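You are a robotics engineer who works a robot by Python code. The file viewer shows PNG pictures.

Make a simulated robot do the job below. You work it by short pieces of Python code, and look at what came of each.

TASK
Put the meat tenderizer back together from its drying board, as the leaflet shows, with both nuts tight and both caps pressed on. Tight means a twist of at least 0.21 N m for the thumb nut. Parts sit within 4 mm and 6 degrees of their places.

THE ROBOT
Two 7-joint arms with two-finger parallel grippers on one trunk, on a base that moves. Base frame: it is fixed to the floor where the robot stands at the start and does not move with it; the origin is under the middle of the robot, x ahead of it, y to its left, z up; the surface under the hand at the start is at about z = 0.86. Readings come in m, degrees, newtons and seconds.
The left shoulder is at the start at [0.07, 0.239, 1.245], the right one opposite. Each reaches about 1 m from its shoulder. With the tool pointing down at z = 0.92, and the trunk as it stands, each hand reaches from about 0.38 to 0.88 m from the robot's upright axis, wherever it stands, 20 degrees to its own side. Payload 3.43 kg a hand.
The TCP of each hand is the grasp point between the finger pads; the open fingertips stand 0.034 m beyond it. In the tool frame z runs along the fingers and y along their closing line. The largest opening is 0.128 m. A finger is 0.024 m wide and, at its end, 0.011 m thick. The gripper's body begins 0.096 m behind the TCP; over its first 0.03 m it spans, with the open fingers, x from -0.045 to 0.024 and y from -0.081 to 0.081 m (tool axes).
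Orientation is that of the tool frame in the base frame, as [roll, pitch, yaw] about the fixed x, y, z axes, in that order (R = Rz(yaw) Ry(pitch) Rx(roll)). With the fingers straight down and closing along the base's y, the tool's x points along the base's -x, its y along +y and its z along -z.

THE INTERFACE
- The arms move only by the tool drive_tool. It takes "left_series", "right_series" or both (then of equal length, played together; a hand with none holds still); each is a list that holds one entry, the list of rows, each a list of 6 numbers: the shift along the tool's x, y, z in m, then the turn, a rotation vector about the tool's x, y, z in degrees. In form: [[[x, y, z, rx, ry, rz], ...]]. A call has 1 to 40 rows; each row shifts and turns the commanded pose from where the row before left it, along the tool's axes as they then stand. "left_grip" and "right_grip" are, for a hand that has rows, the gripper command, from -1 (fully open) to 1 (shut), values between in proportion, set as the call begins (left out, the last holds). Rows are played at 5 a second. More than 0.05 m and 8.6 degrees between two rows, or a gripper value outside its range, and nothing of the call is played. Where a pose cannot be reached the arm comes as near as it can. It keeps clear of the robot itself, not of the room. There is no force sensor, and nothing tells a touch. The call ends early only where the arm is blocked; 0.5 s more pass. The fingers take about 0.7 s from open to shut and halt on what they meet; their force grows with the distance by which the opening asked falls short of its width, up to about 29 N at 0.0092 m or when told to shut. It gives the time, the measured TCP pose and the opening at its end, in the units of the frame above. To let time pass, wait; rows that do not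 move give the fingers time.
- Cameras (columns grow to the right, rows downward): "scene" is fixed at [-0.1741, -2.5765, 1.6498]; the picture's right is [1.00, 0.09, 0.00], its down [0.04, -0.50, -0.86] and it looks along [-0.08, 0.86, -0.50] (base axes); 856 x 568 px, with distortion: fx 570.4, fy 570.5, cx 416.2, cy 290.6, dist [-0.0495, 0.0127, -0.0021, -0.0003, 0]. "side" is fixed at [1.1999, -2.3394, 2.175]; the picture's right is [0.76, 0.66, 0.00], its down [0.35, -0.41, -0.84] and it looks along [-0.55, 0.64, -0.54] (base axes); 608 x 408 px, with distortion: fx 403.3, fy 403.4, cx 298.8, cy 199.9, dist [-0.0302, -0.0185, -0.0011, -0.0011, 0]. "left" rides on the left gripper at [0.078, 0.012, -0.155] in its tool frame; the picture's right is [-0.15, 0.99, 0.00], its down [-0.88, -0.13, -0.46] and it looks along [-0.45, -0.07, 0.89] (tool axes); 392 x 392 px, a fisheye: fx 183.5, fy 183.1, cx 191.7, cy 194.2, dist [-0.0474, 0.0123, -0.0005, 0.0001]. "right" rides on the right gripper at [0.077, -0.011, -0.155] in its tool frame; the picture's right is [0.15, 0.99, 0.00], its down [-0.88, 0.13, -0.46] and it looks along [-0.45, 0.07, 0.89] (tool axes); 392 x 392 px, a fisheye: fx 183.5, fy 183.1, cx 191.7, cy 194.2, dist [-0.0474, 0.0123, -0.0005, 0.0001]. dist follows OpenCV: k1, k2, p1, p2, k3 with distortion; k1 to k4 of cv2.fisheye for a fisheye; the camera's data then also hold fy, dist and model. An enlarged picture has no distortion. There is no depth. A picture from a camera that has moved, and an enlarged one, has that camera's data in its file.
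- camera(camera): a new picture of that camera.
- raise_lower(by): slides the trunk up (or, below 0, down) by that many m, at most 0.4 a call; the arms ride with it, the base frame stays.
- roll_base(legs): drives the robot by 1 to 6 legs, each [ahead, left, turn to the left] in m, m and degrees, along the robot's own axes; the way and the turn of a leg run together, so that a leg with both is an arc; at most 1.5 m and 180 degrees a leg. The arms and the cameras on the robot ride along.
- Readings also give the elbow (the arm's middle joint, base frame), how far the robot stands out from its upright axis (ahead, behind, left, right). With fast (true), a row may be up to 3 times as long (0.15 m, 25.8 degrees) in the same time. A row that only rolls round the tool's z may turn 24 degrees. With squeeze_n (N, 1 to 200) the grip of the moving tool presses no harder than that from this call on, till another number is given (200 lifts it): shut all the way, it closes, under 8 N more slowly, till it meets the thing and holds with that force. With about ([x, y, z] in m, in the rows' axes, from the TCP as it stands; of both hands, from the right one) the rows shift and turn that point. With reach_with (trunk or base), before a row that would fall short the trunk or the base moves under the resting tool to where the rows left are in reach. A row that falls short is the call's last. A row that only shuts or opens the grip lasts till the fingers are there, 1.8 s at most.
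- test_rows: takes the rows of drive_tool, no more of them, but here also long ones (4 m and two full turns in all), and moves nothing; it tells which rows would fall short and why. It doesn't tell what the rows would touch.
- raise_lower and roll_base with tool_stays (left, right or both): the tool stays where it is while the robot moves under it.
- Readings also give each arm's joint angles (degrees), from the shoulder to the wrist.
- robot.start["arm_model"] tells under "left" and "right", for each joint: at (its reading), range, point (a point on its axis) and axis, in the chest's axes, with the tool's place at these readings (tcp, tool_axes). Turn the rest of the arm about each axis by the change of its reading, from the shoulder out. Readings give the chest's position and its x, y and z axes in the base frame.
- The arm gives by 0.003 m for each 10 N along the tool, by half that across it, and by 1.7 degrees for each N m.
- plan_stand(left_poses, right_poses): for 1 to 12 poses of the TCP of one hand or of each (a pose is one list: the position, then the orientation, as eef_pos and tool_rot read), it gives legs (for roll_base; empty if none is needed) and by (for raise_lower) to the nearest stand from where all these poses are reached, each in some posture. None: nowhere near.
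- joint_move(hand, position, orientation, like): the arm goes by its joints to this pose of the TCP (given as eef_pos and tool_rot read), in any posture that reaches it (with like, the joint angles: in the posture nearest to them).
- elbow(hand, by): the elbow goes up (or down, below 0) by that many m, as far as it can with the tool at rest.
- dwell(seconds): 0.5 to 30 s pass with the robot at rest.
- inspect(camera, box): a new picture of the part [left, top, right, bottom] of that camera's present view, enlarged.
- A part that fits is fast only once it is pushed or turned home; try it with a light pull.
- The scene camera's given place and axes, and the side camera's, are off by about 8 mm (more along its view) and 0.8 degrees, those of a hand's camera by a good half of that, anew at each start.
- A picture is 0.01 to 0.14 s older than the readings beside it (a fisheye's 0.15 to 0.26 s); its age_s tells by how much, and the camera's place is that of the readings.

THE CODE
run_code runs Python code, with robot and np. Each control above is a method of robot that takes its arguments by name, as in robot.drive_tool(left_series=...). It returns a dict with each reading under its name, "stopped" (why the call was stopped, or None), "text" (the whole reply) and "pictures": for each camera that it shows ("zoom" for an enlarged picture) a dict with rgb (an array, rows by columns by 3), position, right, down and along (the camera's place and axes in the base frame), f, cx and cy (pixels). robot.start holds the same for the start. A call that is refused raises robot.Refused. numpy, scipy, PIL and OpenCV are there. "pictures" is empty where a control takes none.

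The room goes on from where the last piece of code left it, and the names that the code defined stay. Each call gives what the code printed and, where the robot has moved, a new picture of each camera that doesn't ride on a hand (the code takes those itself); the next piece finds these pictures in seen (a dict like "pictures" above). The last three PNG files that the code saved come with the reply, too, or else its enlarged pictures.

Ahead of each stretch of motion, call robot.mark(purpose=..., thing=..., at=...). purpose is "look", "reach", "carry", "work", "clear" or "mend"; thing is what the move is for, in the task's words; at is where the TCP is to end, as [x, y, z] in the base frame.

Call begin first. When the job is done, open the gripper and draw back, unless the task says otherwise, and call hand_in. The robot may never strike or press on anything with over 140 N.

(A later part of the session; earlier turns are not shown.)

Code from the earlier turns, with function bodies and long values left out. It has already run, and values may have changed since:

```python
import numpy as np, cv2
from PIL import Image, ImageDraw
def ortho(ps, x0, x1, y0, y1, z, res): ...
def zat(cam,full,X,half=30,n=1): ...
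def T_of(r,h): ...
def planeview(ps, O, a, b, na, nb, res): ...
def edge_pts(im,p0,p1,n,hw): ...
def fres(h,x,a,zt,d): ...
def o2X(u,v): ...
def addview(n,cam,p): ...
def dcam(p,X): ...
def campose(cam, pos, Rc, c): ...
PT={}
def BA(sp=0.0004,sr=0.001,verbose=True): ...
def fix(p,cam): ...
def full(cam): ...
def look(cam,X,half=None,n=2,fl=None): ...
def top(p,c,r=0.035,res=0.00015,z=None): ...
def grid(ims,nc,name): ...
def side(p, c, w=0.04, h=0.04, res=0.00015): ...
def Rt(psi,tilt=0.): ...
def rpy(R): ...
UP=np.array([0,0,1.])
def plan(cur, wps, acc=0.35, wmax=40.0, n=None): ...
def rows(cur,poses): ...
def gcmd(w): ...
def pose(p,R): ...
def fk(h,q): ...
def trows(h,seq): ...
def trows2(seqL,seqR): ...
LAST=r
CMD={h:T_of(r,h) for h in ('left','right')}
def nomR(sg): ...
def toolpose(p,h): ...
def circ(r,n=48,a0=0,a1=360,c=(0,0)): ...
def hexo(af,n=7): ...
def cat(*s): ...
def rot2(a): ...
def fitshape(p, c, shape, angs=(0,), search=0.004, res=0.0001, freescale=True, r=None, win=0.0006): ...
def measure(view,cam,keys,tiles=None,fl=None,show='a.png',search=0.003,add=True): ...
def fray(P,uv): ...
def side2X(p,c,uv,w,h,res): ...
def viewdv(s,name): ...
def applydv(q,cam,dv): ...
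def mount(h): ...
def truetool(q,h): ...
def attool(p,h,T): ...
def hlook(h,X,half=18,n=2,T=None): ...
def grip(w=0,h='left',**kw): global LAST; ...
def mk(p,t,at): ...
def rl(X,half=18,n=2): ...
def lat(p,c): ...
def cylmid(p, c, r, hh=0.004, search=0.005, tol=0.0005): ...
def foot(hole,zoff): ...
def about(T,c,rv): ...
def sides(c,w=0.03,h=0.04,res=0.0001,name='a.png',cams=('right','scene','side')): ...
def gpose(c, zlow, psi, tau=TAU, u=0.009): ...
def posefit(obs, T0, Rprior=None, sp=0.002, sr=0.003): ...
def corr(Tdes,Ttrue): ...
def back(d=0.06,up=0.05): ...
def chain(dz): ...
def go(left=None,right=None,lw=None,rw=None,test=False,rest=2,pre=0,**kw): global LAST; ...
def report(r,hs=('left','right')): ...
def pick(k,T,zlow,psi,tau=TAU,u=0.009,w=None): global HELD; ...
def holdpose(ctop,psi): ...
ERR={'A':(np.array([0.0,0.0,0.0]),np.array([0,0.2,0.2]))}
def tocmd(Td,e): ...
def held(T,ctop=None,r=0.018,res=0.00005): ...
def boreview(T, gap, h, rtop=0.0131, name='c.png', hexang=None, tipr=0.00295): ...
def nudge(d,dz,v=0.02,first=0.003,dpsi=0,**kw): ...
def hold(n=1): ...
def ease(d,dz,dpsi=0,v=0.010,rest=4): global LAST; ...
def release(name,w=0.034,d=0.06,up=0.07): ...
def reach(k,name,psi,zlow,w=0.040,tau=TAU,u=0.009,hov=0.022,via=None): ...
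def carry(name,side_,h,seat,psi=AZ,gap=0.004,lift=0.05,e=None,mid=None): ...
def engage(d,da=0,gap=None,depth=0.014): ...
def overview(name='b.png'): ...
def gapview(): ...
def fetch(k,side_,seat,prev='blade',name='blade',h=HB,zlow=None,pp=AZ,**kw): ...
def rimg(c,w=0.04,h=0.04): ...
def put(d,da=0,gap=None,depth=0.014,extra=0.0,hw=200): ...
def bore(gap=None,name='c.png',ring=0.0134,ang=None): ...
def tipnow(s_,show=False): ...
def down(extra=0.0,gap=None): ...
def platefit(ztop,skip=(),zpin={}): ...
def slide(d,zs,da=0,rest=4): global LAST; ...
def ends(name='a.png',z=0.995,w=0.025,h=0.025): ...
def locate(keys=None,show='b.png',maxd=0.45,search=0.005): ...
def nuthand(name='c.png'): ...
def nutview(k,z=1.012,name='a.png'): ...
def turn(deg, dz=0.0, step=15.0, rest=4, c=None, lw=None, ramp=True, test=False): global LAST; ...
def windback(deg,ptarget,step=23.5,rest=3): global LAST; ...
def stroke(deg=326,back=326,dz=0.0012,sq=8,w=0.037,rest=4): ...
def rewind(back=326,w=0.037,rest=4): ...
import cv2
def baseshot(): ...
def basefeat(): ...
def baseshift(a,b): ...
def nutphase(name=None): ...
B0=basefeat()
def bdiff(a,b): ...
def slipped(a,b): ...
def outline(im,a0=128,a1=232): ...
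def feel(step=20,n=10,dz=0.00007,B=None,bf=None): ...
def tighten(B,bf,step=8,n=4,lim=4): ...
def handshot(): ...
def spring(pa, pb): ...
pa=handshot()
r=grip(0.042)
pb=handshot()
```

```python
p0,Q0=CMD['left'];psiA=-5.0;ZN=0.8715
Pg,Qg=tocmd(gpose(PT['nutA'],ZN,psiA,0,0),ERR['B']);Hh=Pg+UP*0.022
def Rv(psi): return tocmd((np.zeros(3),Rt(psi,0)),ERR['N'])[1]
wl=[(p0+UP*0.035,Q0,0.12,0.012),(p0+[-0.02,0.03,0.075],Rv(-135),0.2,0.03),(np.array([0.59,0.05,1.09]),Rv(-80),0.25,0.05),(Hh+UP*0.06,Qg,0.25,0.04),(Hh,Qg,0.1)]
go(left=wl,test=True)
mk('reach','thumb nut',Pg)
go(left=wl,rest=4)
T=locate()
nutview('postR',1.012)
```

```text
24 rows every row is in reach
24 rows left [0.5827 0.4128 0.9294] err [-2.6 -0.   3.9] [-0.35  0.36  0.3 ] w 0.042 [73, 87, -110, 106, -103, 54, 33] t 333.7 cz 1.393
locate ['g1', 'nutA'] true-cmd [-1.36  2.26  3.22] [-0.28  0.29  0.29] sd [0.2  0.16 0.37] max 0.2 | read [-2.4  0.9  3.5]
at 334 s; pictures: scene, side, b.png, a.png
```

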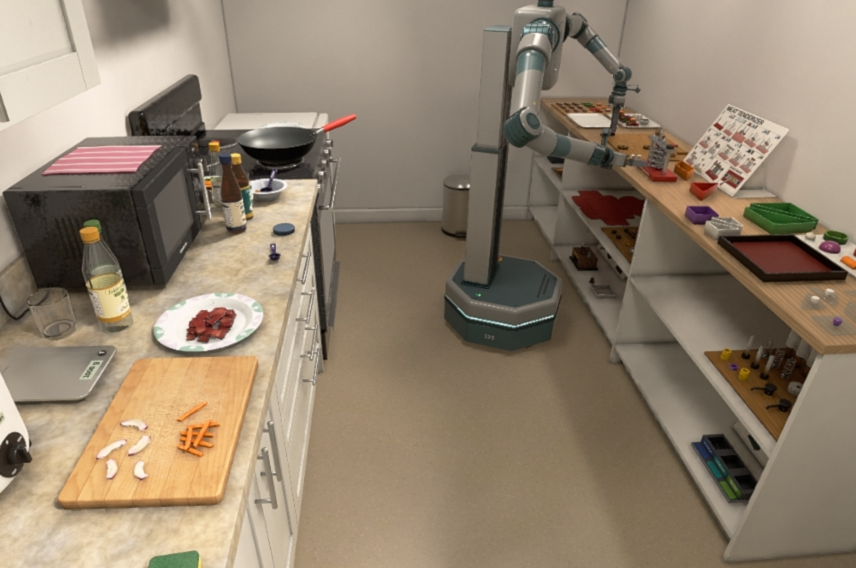

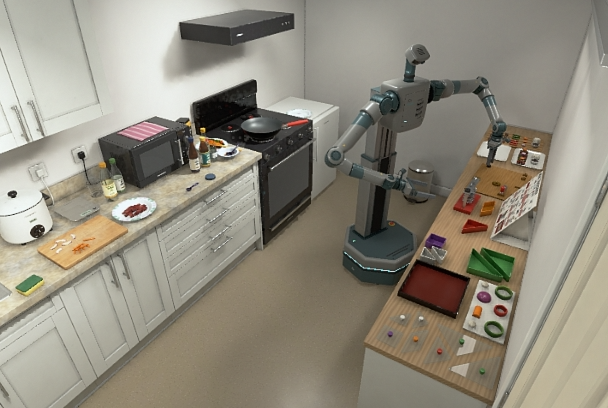

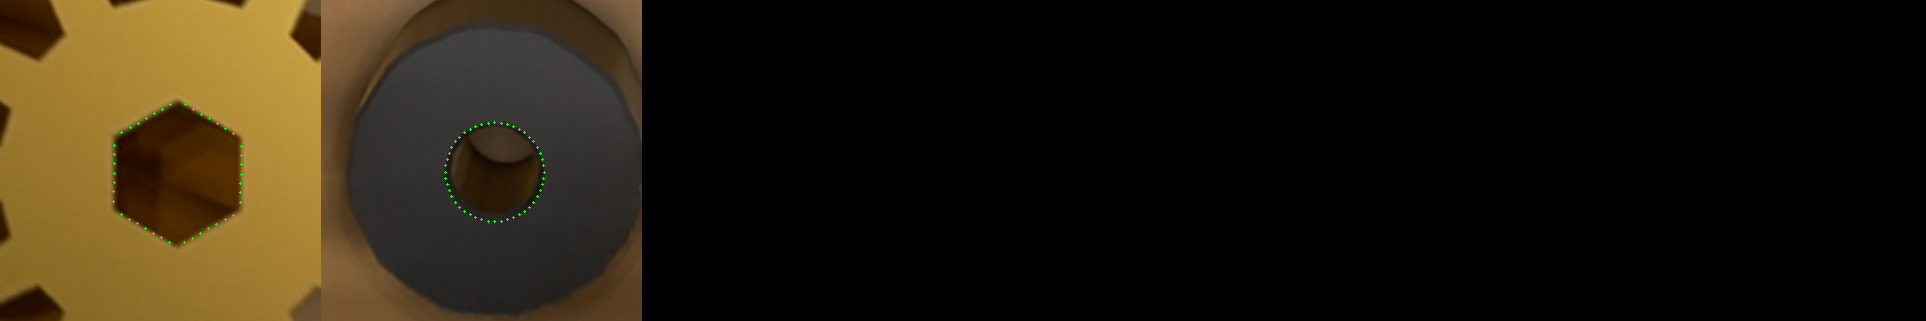

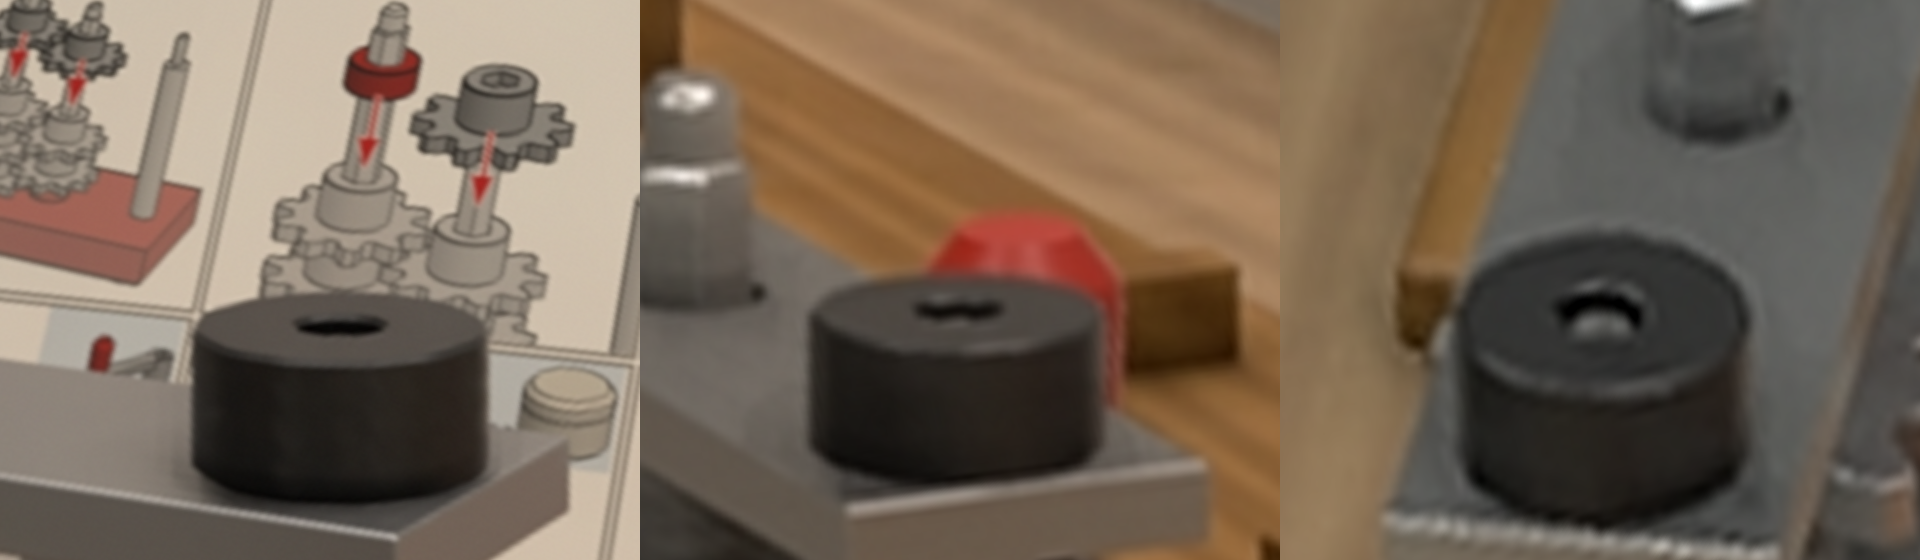

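```python
pick('nutA',T,ZN,psiA,0,0)
print(HELD)
assert 0.026<LAST['left_gripper_width']<0.030
ERR['N']=(np.array([0.0006,0.0008,0.0028]),ERR['N'][1])
p0,Q0=CMD['left']
def nutpath(ps):
    Hh,Qh=tocmd(holdpose(PT['postL']+UP*(0.014+0.004),ps),ERR['N'])
    return [(p0+UP*0.05,Q0,0.12,0.03),(np.array([0.61,0.15,1.05]),Rv(ps*0.7),0.25,0.06),(Hh+UP*0.025,Qh,0.2,0.018),(Hh,Qh,0.06)]
for ps in (95,90,85,80):
    print(ps,end=' ');go(left=nutpath(ps),test=True)
```

```text
3 rows left [0.5821 0.4111 0.9052] err [-2.8  0.3  2.9] [-0.38  0.3   0.29] w 0.042 [70, 85, -111, 104, -104, 51, 34] t 334.7 cz 1.393
grip 0.0279 None 335.3
{'k': 'nutA', 'c': array([0.    , 0.    , 0.0226]), 'up': array([ 0.,  0., -1.]), 'psi': -5.0, 'tau': 0}
95 20 rows left hand would fall short: row 18 (row 18: joint 6, 7 at its end (1 is at the shoulder); short by 0.015 m and 2.0 degrees; another posture of the arm reaches the last pose; with reach_with the robot looks for a place from which the rows are in reach)
90 20 rows every row is in reach
85 19 rows every row is in reach
80 19 rows every row is in reach
at 335 s; pictures: scene, side
```

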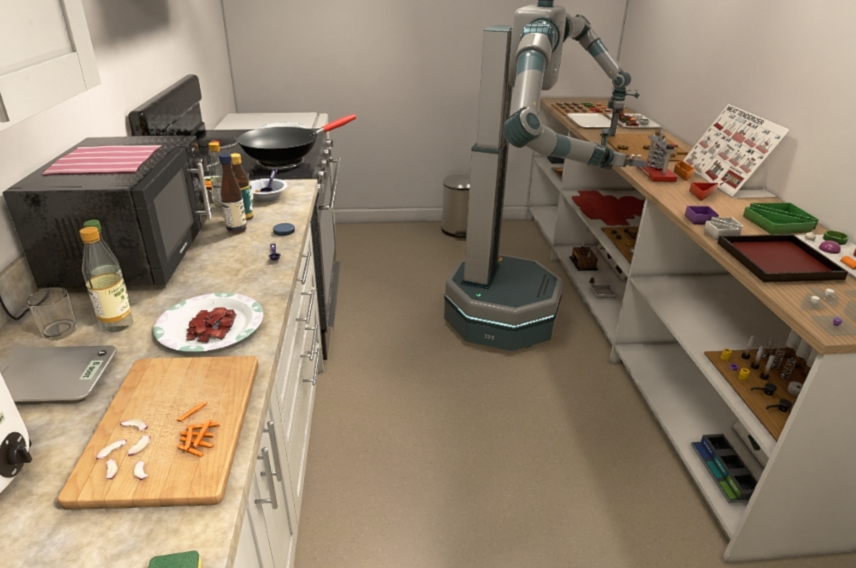

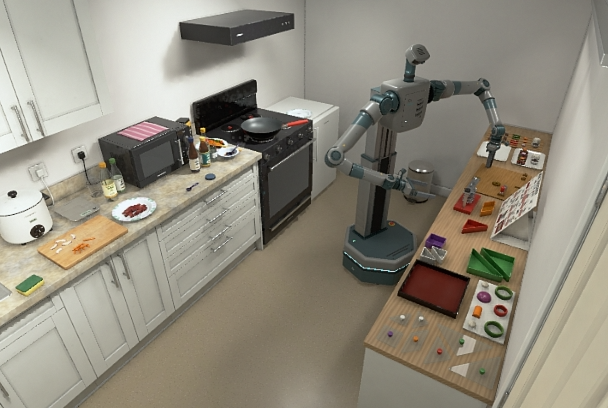

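```python
wl=nutpath(78);mk('carry','thumb nut',wl[-1][0]-UP*0.011)
go(left=wl,rest=5)
nutview('postL',1.012);f,pp=nuthand()
```

```text
19 rows left [ 0.6406 -0.0635  1.0505] err [ 0.1 -0.5  6. ] [-0.32  0.32  0.2 ] w 0.0278 [81, 35, -95, 109, -100, 82, 168] t 340.8 cz 1.3946
nut in hand (tool axes) [-0.56 -0.21 -0.  ] 1.0 0.75
at 341 s; pictures: scene, side, a.png, c.png
```

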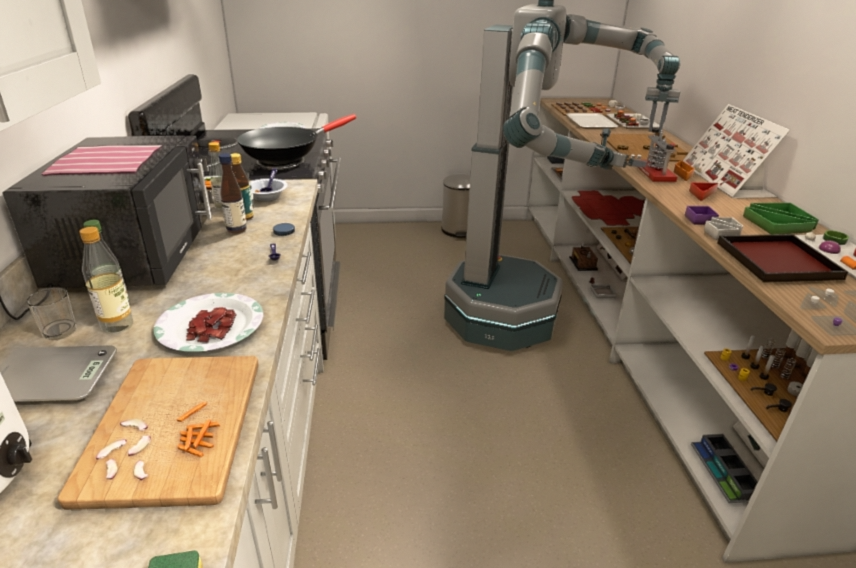

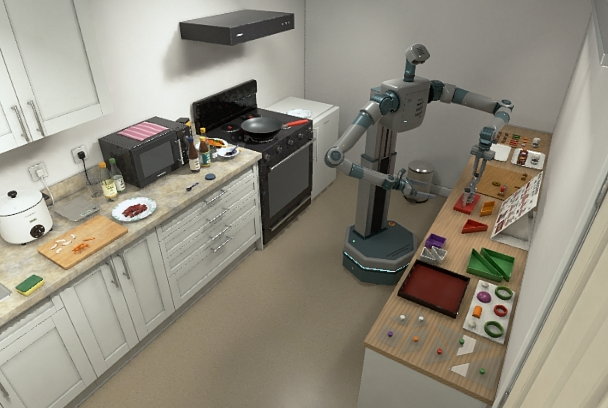

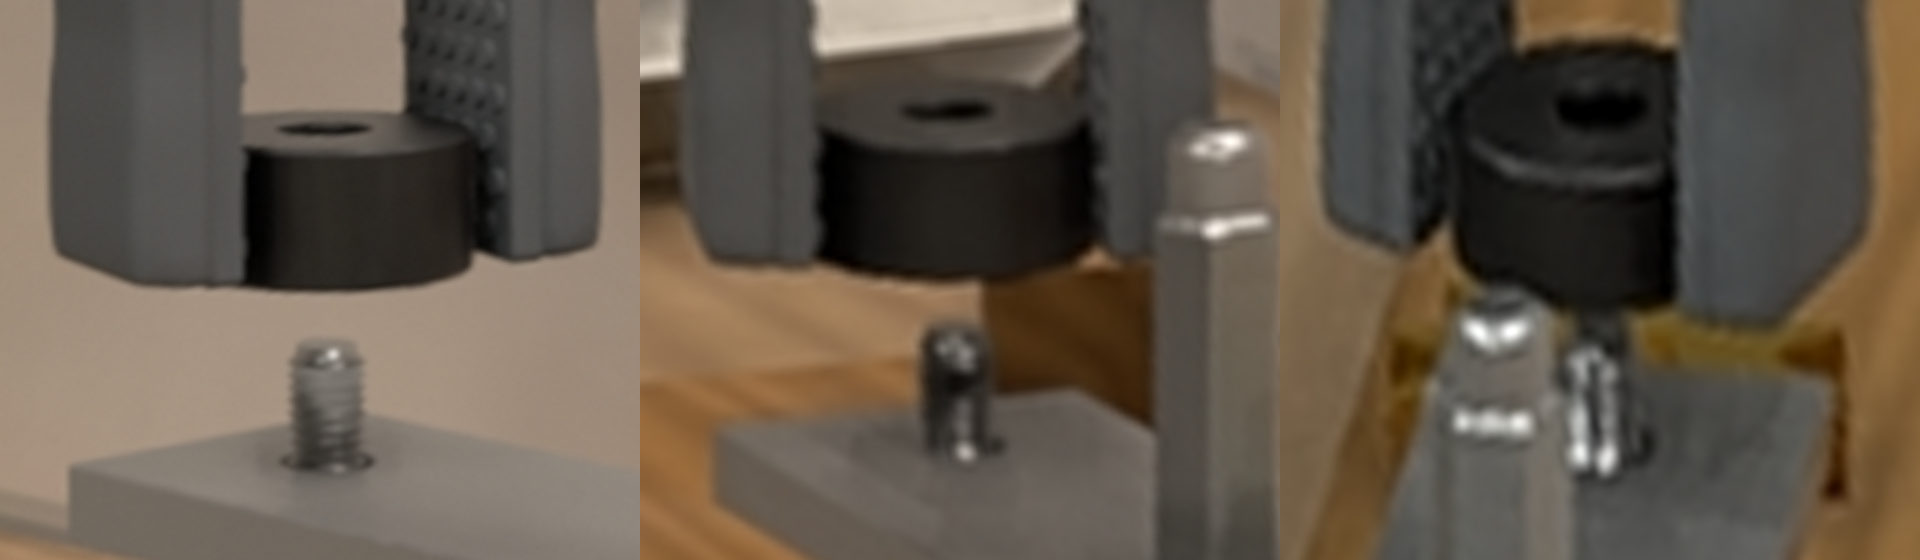

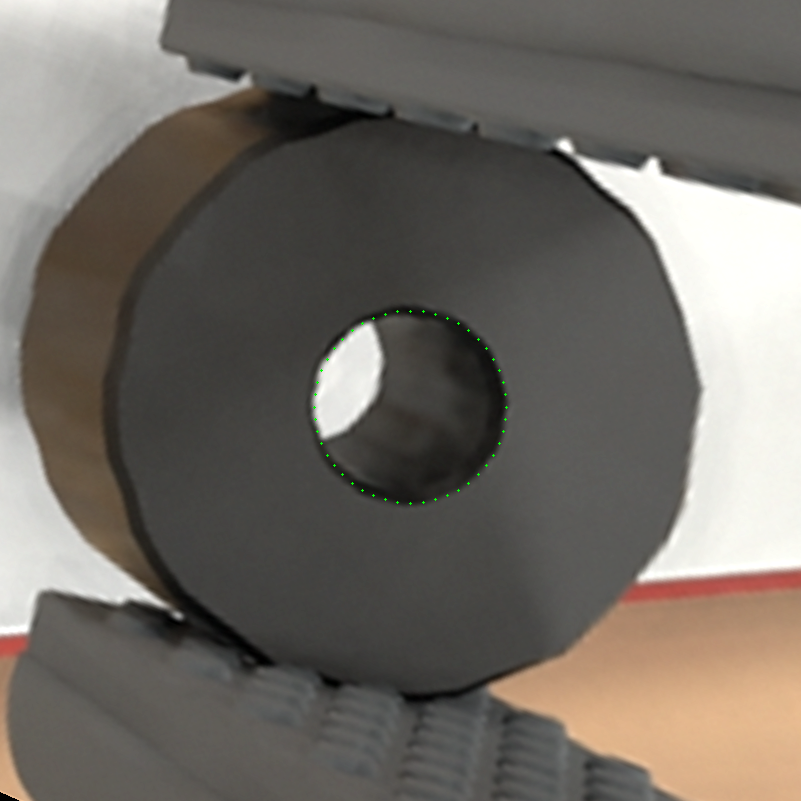

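```python
p,Q=CMD['left'];d=np.array([0.0006,-0.0003,0])
go(left=[(p+d-UP*0.004,Q,0.02),(p+d-UP*0.0155,Q,0.015)],rest=4)
nutview('postL',1.012)
```

```text
5 rows left [ 0.6411 -0.0628  1.0348] err [0.  0.5 5.8] [-0.24  0.21  0.1 ] w 0.0273 [80, 34, -95, 108, -101, 81, 167] t 342.6 cz 1.3941
at 343 s; pictures: scene, side, a.png
```

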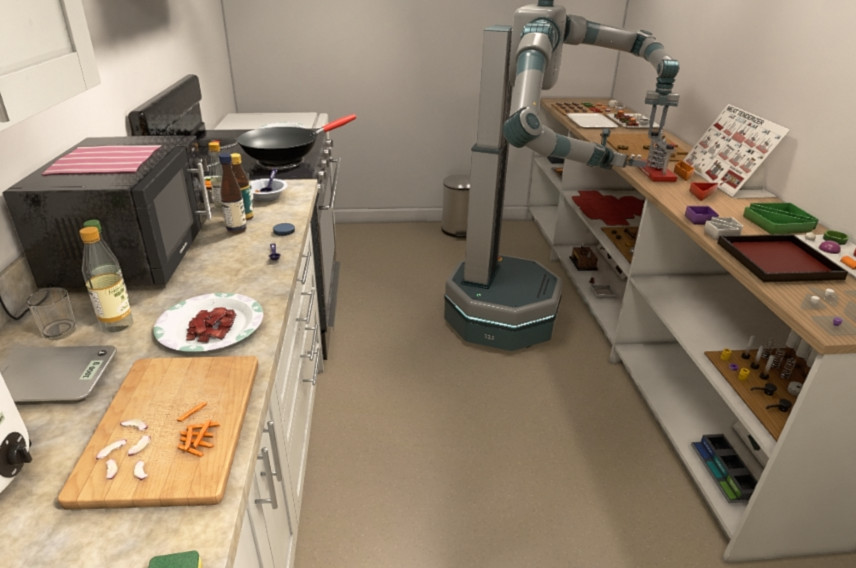

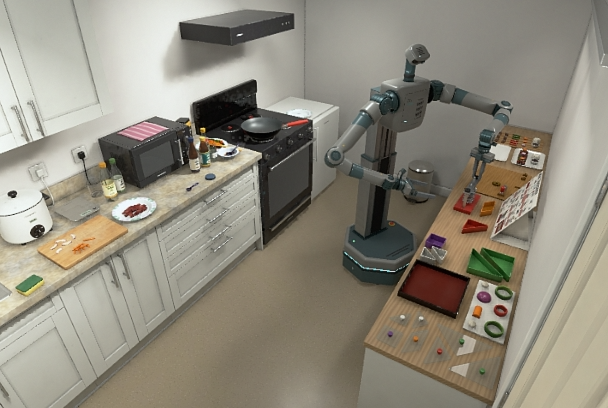

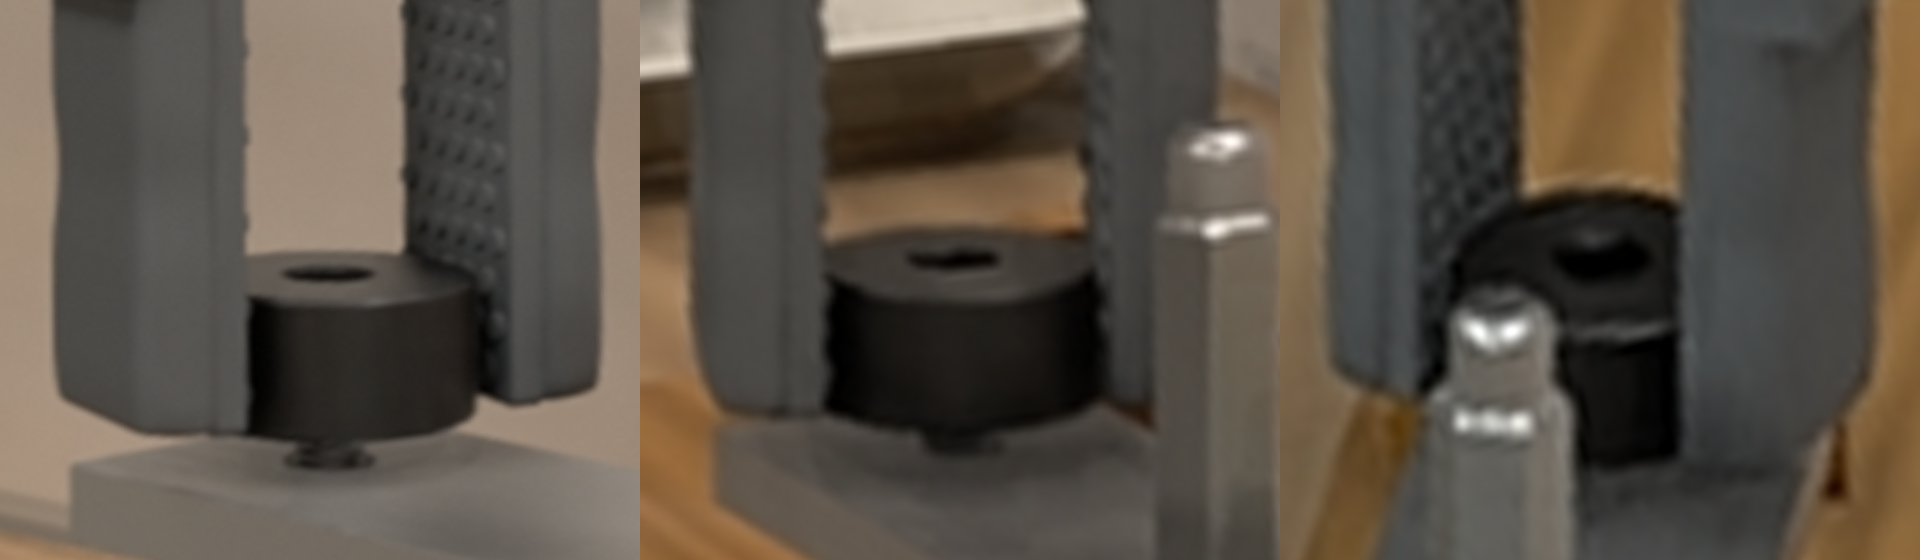

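```python
def basefeatR():
    c=np.r_[PT['postR'][:2],0.93]
    return side(look('scene',c,half=24,n=3),c,0.05,0.06,0.00025).astype(np.float32).mean(2)
B1=basefeatR()
mk('work','thumb nut',CMD['left'][0]+[0,0,0.002])
NC=np.array([-0.0003,-0.0001,0.0226])
turn(326,0.0012,step=23,rest=0)
p,Q=CMD['left'];C=p+Q@NC;NC=np.array([0.0,0.0,0.0236]);pt=C-Q[:,2]*0.0226+UP*0.0035
grip(0.037);windback(324,pt,rest=4)
f,pp=nuthand()
nutview('postL',1.012);print(baseshift(B1,basefeatR()))
```

```text
left [ 0.6402 -0.0638  1.0346] err [-0.7 -0.5  6.8] [-0.32  0.4  -0.1 ] w 0.0271 [92, 32, -112, 108, -95, 69, -156] t 346.3 cz 1.3893
grip 0.0366 None 347.0
left [ 0.6408 -0.063   1.0355] err [-0.1  0.6  4.2] [-0.    0.36  0.3 ] w 0.0366 [81, 34, -96, 108, -100, 81, 166] t 351.1 cz 1.3905
nut in hand (tool axes) [-0.43  0.35  0.  ] 0.983 0.5625
(-0.0, -0.0, 1.18)
at 351 s; pictures: scene, side, c.png, a.png
```

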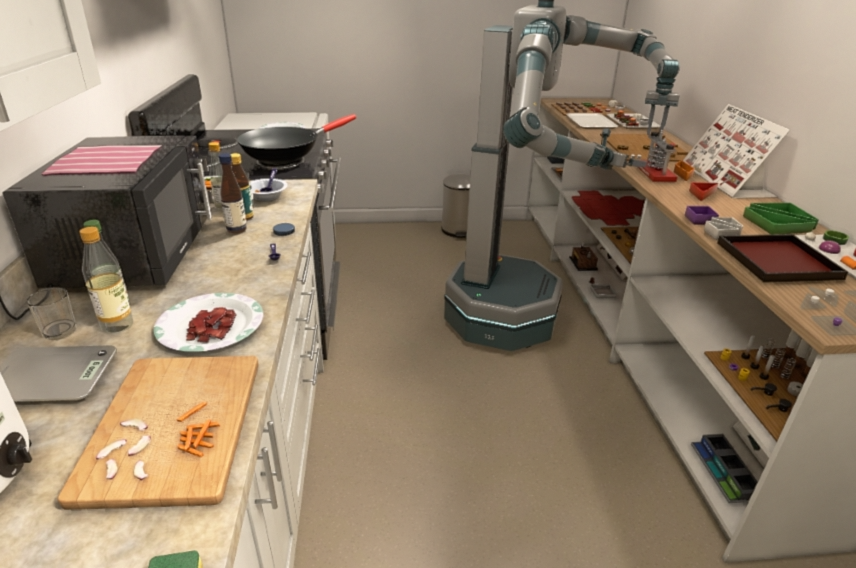

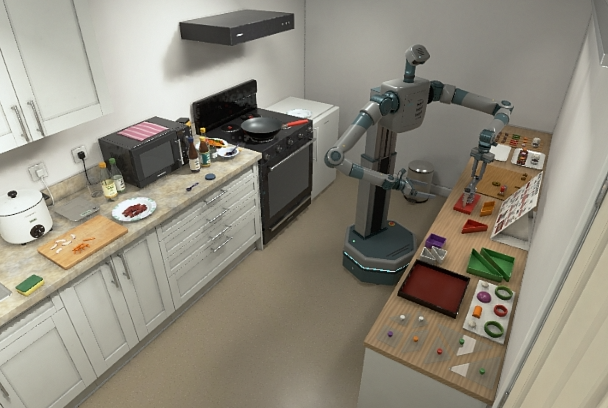

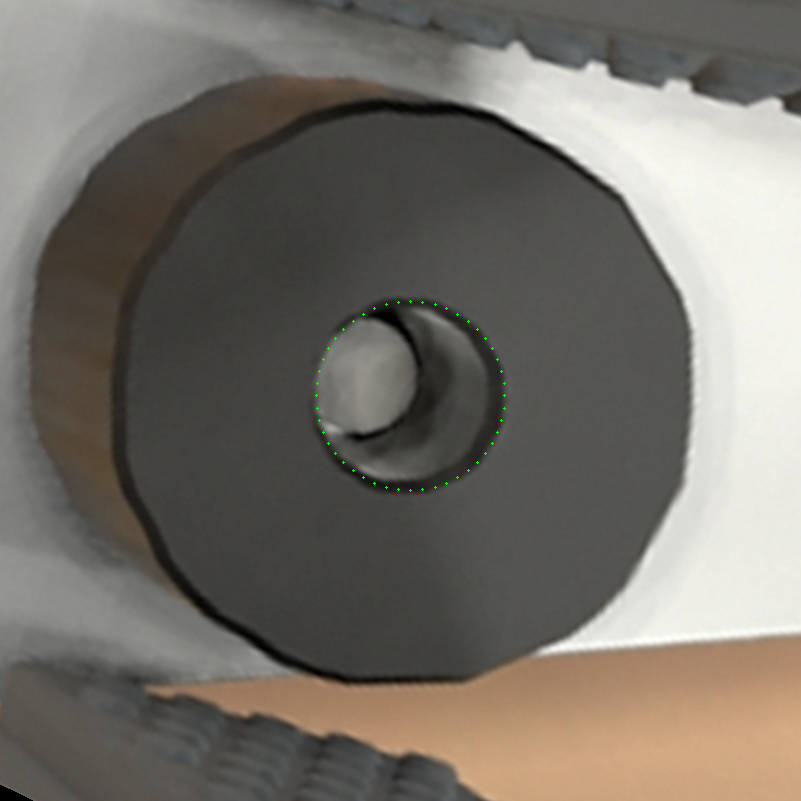

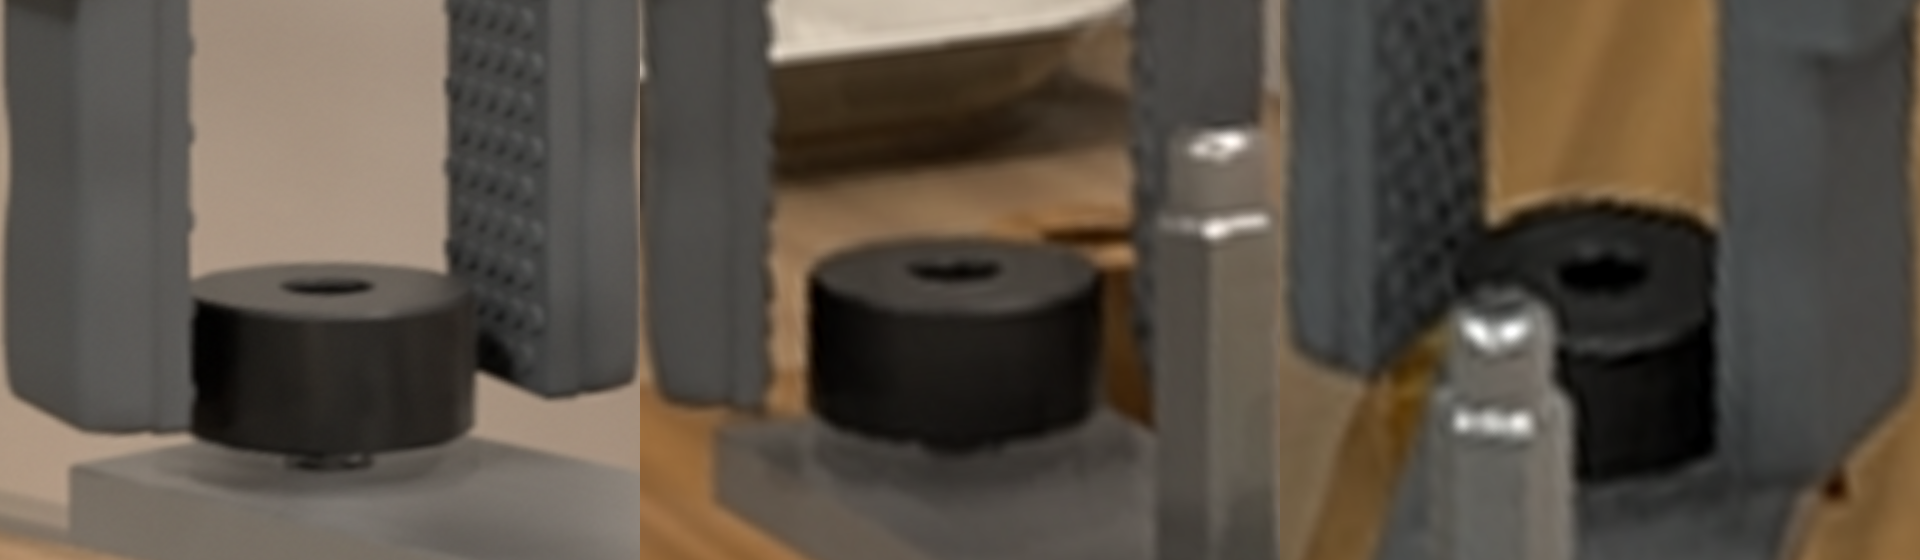

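```python
NC=np.array([0.0,0.0,0.0236])
for i in range(3):
    grip(0,squeeze_n=12);turn(324,0.001,step=23.5,rest=0)
    rewind(324,rest=4 if i==2 else 0)
nutview('postL',1.012);print(baseshift(B1,basefeatR()));f,pp=nuthand()
```

```text
grip 0.0288 None 351.9
left [ 0.641  -0.0633  1.0342] err [0.1 0.3 3.9] [-0.01  0.42  0.2 ] w 0.0283 [93, 32, -113, 108, -94, 68, -156] t 355.8 cz 1.3896
grip 0.0374 None 356.3
left [ 0.6411 -0.0632  1.034 ] err [0.2 0.4 3.7] [-0.1   0.38  0.3 ] w 0.0374 [81, 34, -97, 108, -100, 80, 166] t 360.1 cz 1.3922
grip 0.0292 None 360.8
left [ 0.6403 -0.0632  1.033 ] err [-0.6  0.4  3.7] [-0.23  0.44  0.2 ] w 0.0294 [92, 32, -113, 108, -95, 68, -156] t 364.3 cz 1.3949
grip 0.0375 None 364.9
left [ 0.64   -0.0635  1.0329] err [-0.9  0.1  3.6] [-0.    0.36  0.4 ] w 0.0375 [81, 34, -97, 108, -100, 81, 166] t 368.6 cz 1.3904
grip 0.0295 None 369.7
left [ 0.6407 -0.0617  1.0327] err [-0.2  1.9  4.4] [0.07 0.23 0.1 ] w 0.0295 [92, 32, -112, 108, -95, 69, -156] t 373.2 cz 1.3905
grip 0.0375 None 373.8
left [ 0.6408 -0.0614  1.0324] err [-0.1  2.2  4.1] [-0.34  0.23  0.4 ] w 0.0375 [80, 34, -96, 108, -101, 80, 166] t 377.9 cz 1.3964
(0.0, 0.0, 1.04)
nut in hand (tool axes) [-1.26 -0.13 -0.  ] 0.923 0.4583333333333333
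at 378 s; pictures: scene, side, a.png, c.png
```

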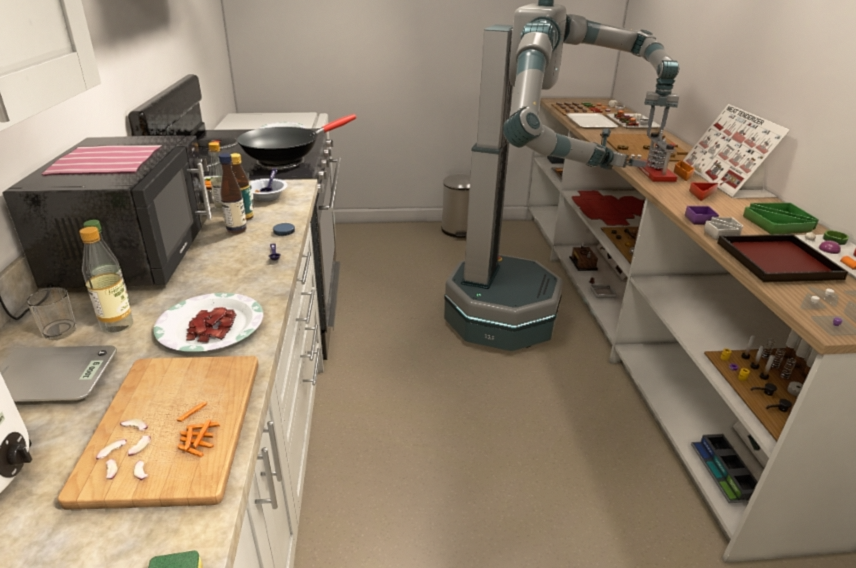

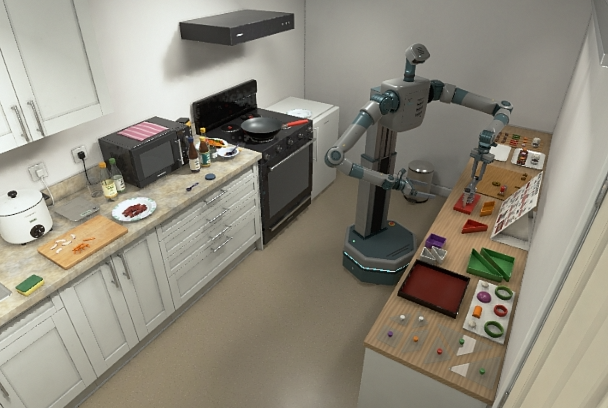

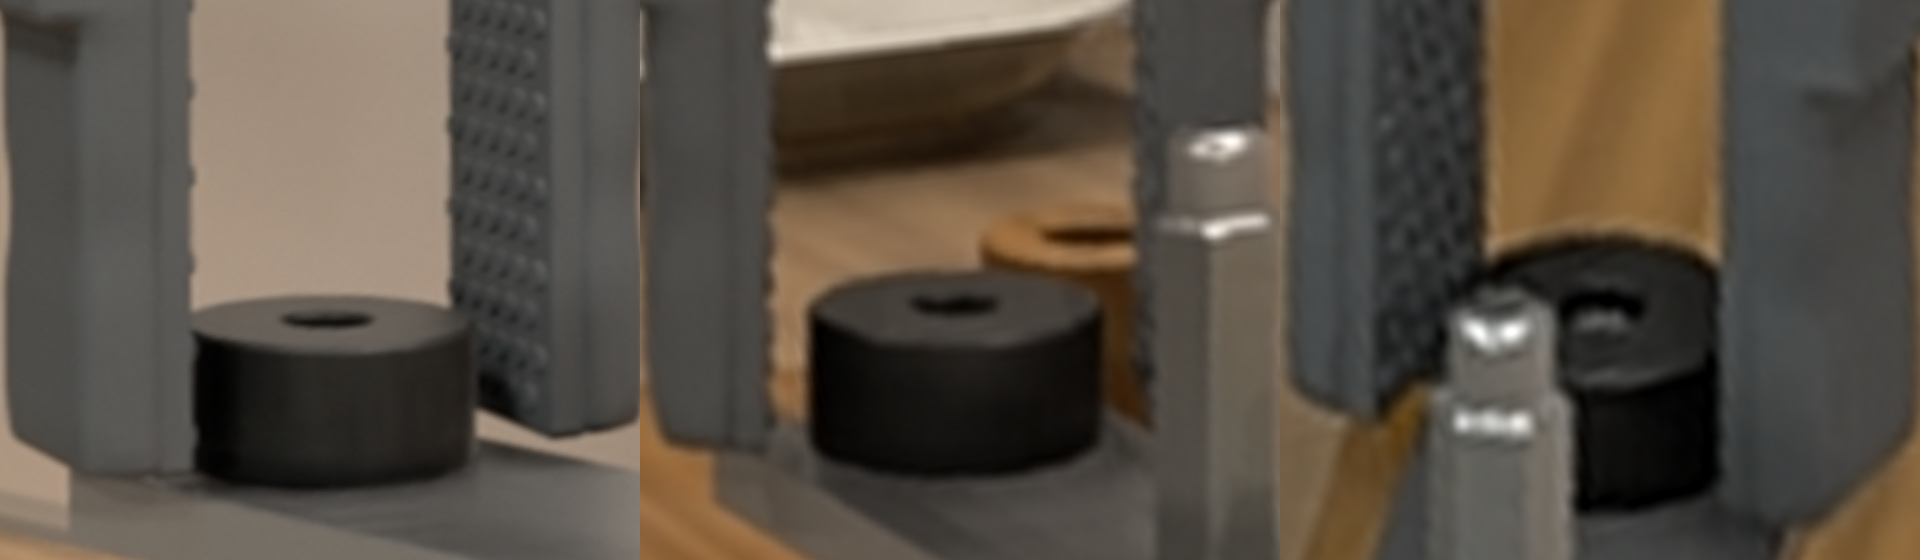

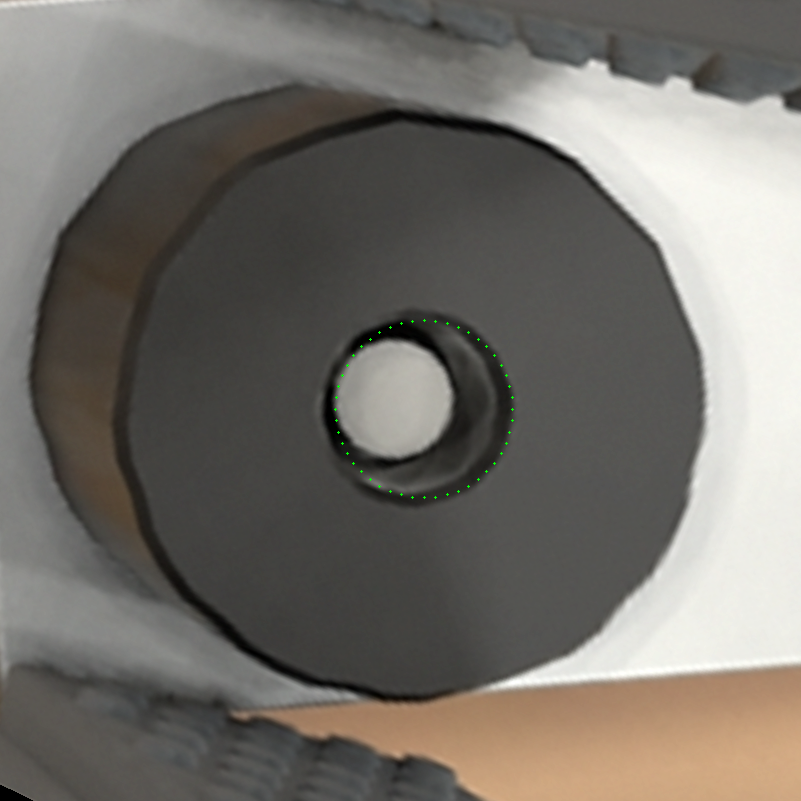

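```python
p,Q=CMD['left'];s=np.array([-0.0005,0,-0.0008])
r=robot.drive_tool(left_series=[[list(s)+[0,0,0]]+[[0.]*6]*2],left_grip=1,squeeze_n=200);CMD['left']=(p+Q@s,Q);report(r,{'left':1})
B1=basefeatR();NC=np.array([-0.0002,0,0.0244]);HELD['c']=np.array([0,0,0.0240])
turn(160,0.0003,step=23,rest=4)
print(baseshift(B1,basefeatR()),bdiff(B1,basefeatR()))
def tighten(B,bf,step=8,n=4,lim=4,rest=4):
    ims=[nutphase()]
    for i in range(n):
        turn(step,0,step=16,rest=rest)
        b=bf();s=baseshift(B,b);im=nutphase();sl=slipped(ims[-1],im);ims.append(im)
        print('base',bdiff(B,b),s,'slip',sl)
        if abs(s[0])>0.5 or bdiff(B,b)>0.22 or abs(sl[0])>lim: break
    grid([cv2.resize(np.clip(i*1.6,0,255),(480,480)) for i in ims[-4:]],4,'c.png');grid([np.dstack([B]*3),np.dstack([b]*3)],2,'b.png')
tighten(B1,basefeatR,step=16,n=3,lim=30)
```

```text
left [ 0.6408 -0.0614  1.0325] err [0.  2.7 3.4] [-0.34  0.23  0.4 ] w 0.0283 [80, 34, -96, 108, -102, 80, 166] t 378.9 cz 1.3958
left [ 0.6408 -0.0629  1.0316] err [0.  1.6 2.8] [-0.11  0.48  0.5 ] w 0.0283 [86, 33, -106, 108, -98, 73, 7] t 381.9 cz 1.3967
(0.0, -0.01, 1.18) 0.71
left [ 0.6407 -0.063   1.0316] err [-0.   1.5  2.8] [-0.08  0.48  0.7 ] w 0.0283 [87, 33, -106, 108, -98, 73, -8] t 383.0 cz 1.3967
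base 0.207 (-0.0, -0.0, 1.04) slip (-0.5, np.float64(0.86), np.float64(0.86))
left [ 0.6406 -0.063   1.0316] err [-0.1  1.4  2.8] [0.03 0.43 0.8 ] w 0.0283 [87, 33, -107, 108, -98, 73, -24] t 384.1 cz 1.3967
base 0.328 (-0.0, -0.01, 0.93) slip (0.5, np.float64(0.93), np.float64(0.96))
at 384 s; pictures: scene, side, c.png, b.png
```

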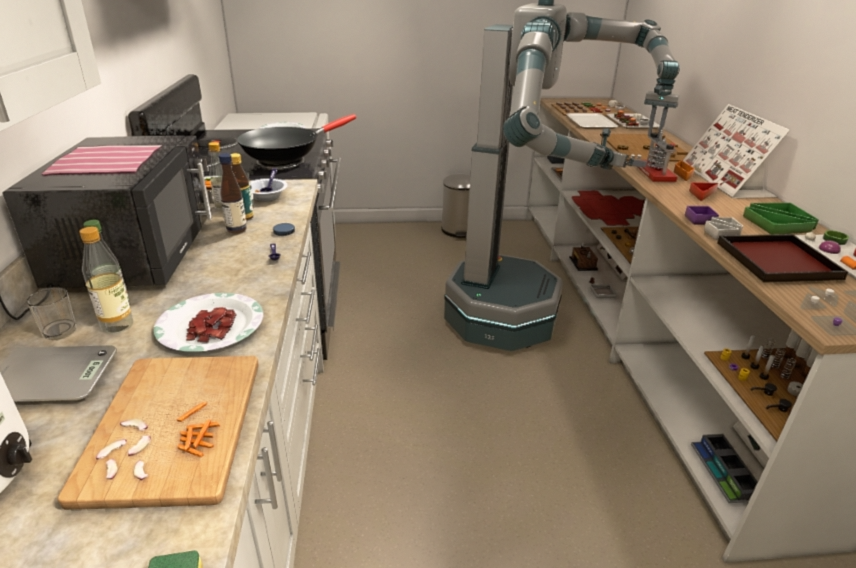

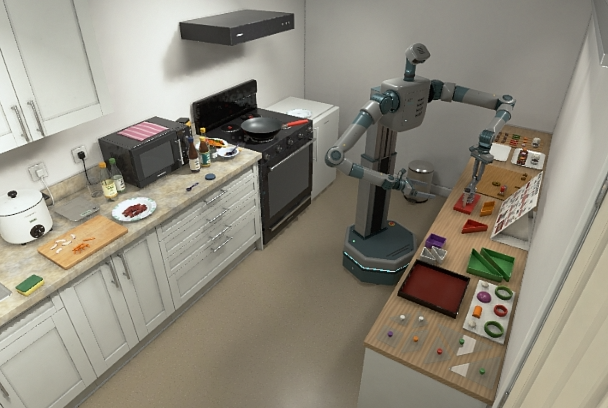

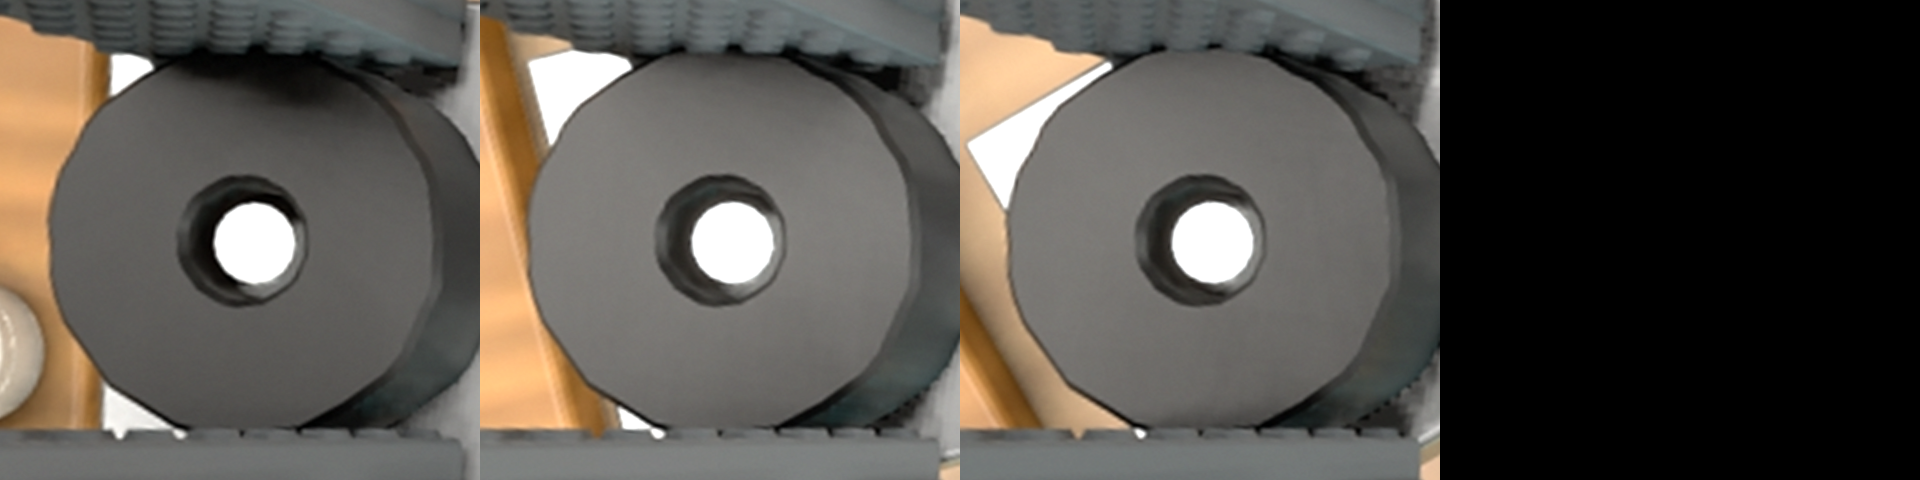

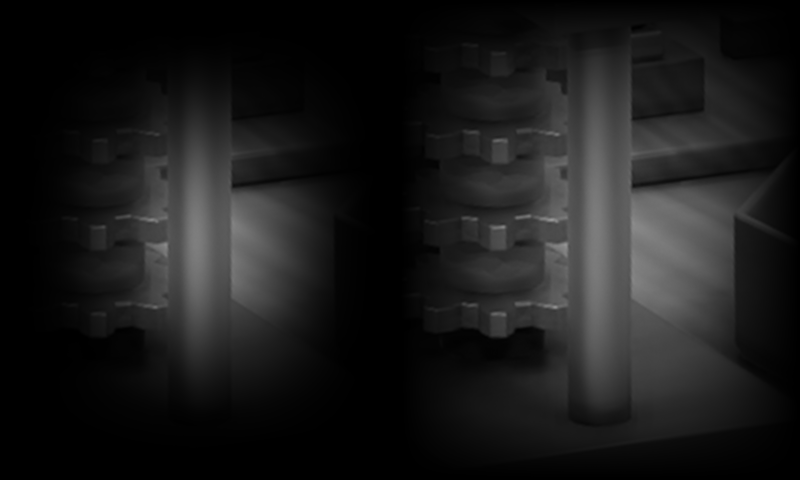

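```python
def baseshift(a,b):
    w=cv2.createHanningWindow(a.shape[::-1],cv2.CV_32F)
    (dx,dy),r=cv2.phaseCorrelate(a.copy(),b.copy(),w);return round(dx*0.25,2),round(dy*0.25,2),round(r,2)
B1=basefeatR()
tighten(B1,basefeatR,step=14,n=2,lim=5,rest=5)
pa=handshot();print(LAST['left_joint angles'],LAST['left_tool_rot'] if 'left_tool_rot' in LAST else '')
```

```text
left [ 0.6392 -0.0644  1.0323] err [-1.4  0.   3.5] [0.09 0.61 0.5 ] w 0.0287 [89, 32, -108, 108, -96, 72, -38] t 385.4 cz 1.3906
base 0.02 (-0.0, -0.0, 1.17) slip (11.0, np.float64(0.97), np.float64(3.06))
[89.3, 32.9, -108.6, 108.3, -96.8, 72.3, -38.2] [179.7, 0.0, -129.8]
at 385 s; pictures: scene, side, c.png, b.png
```

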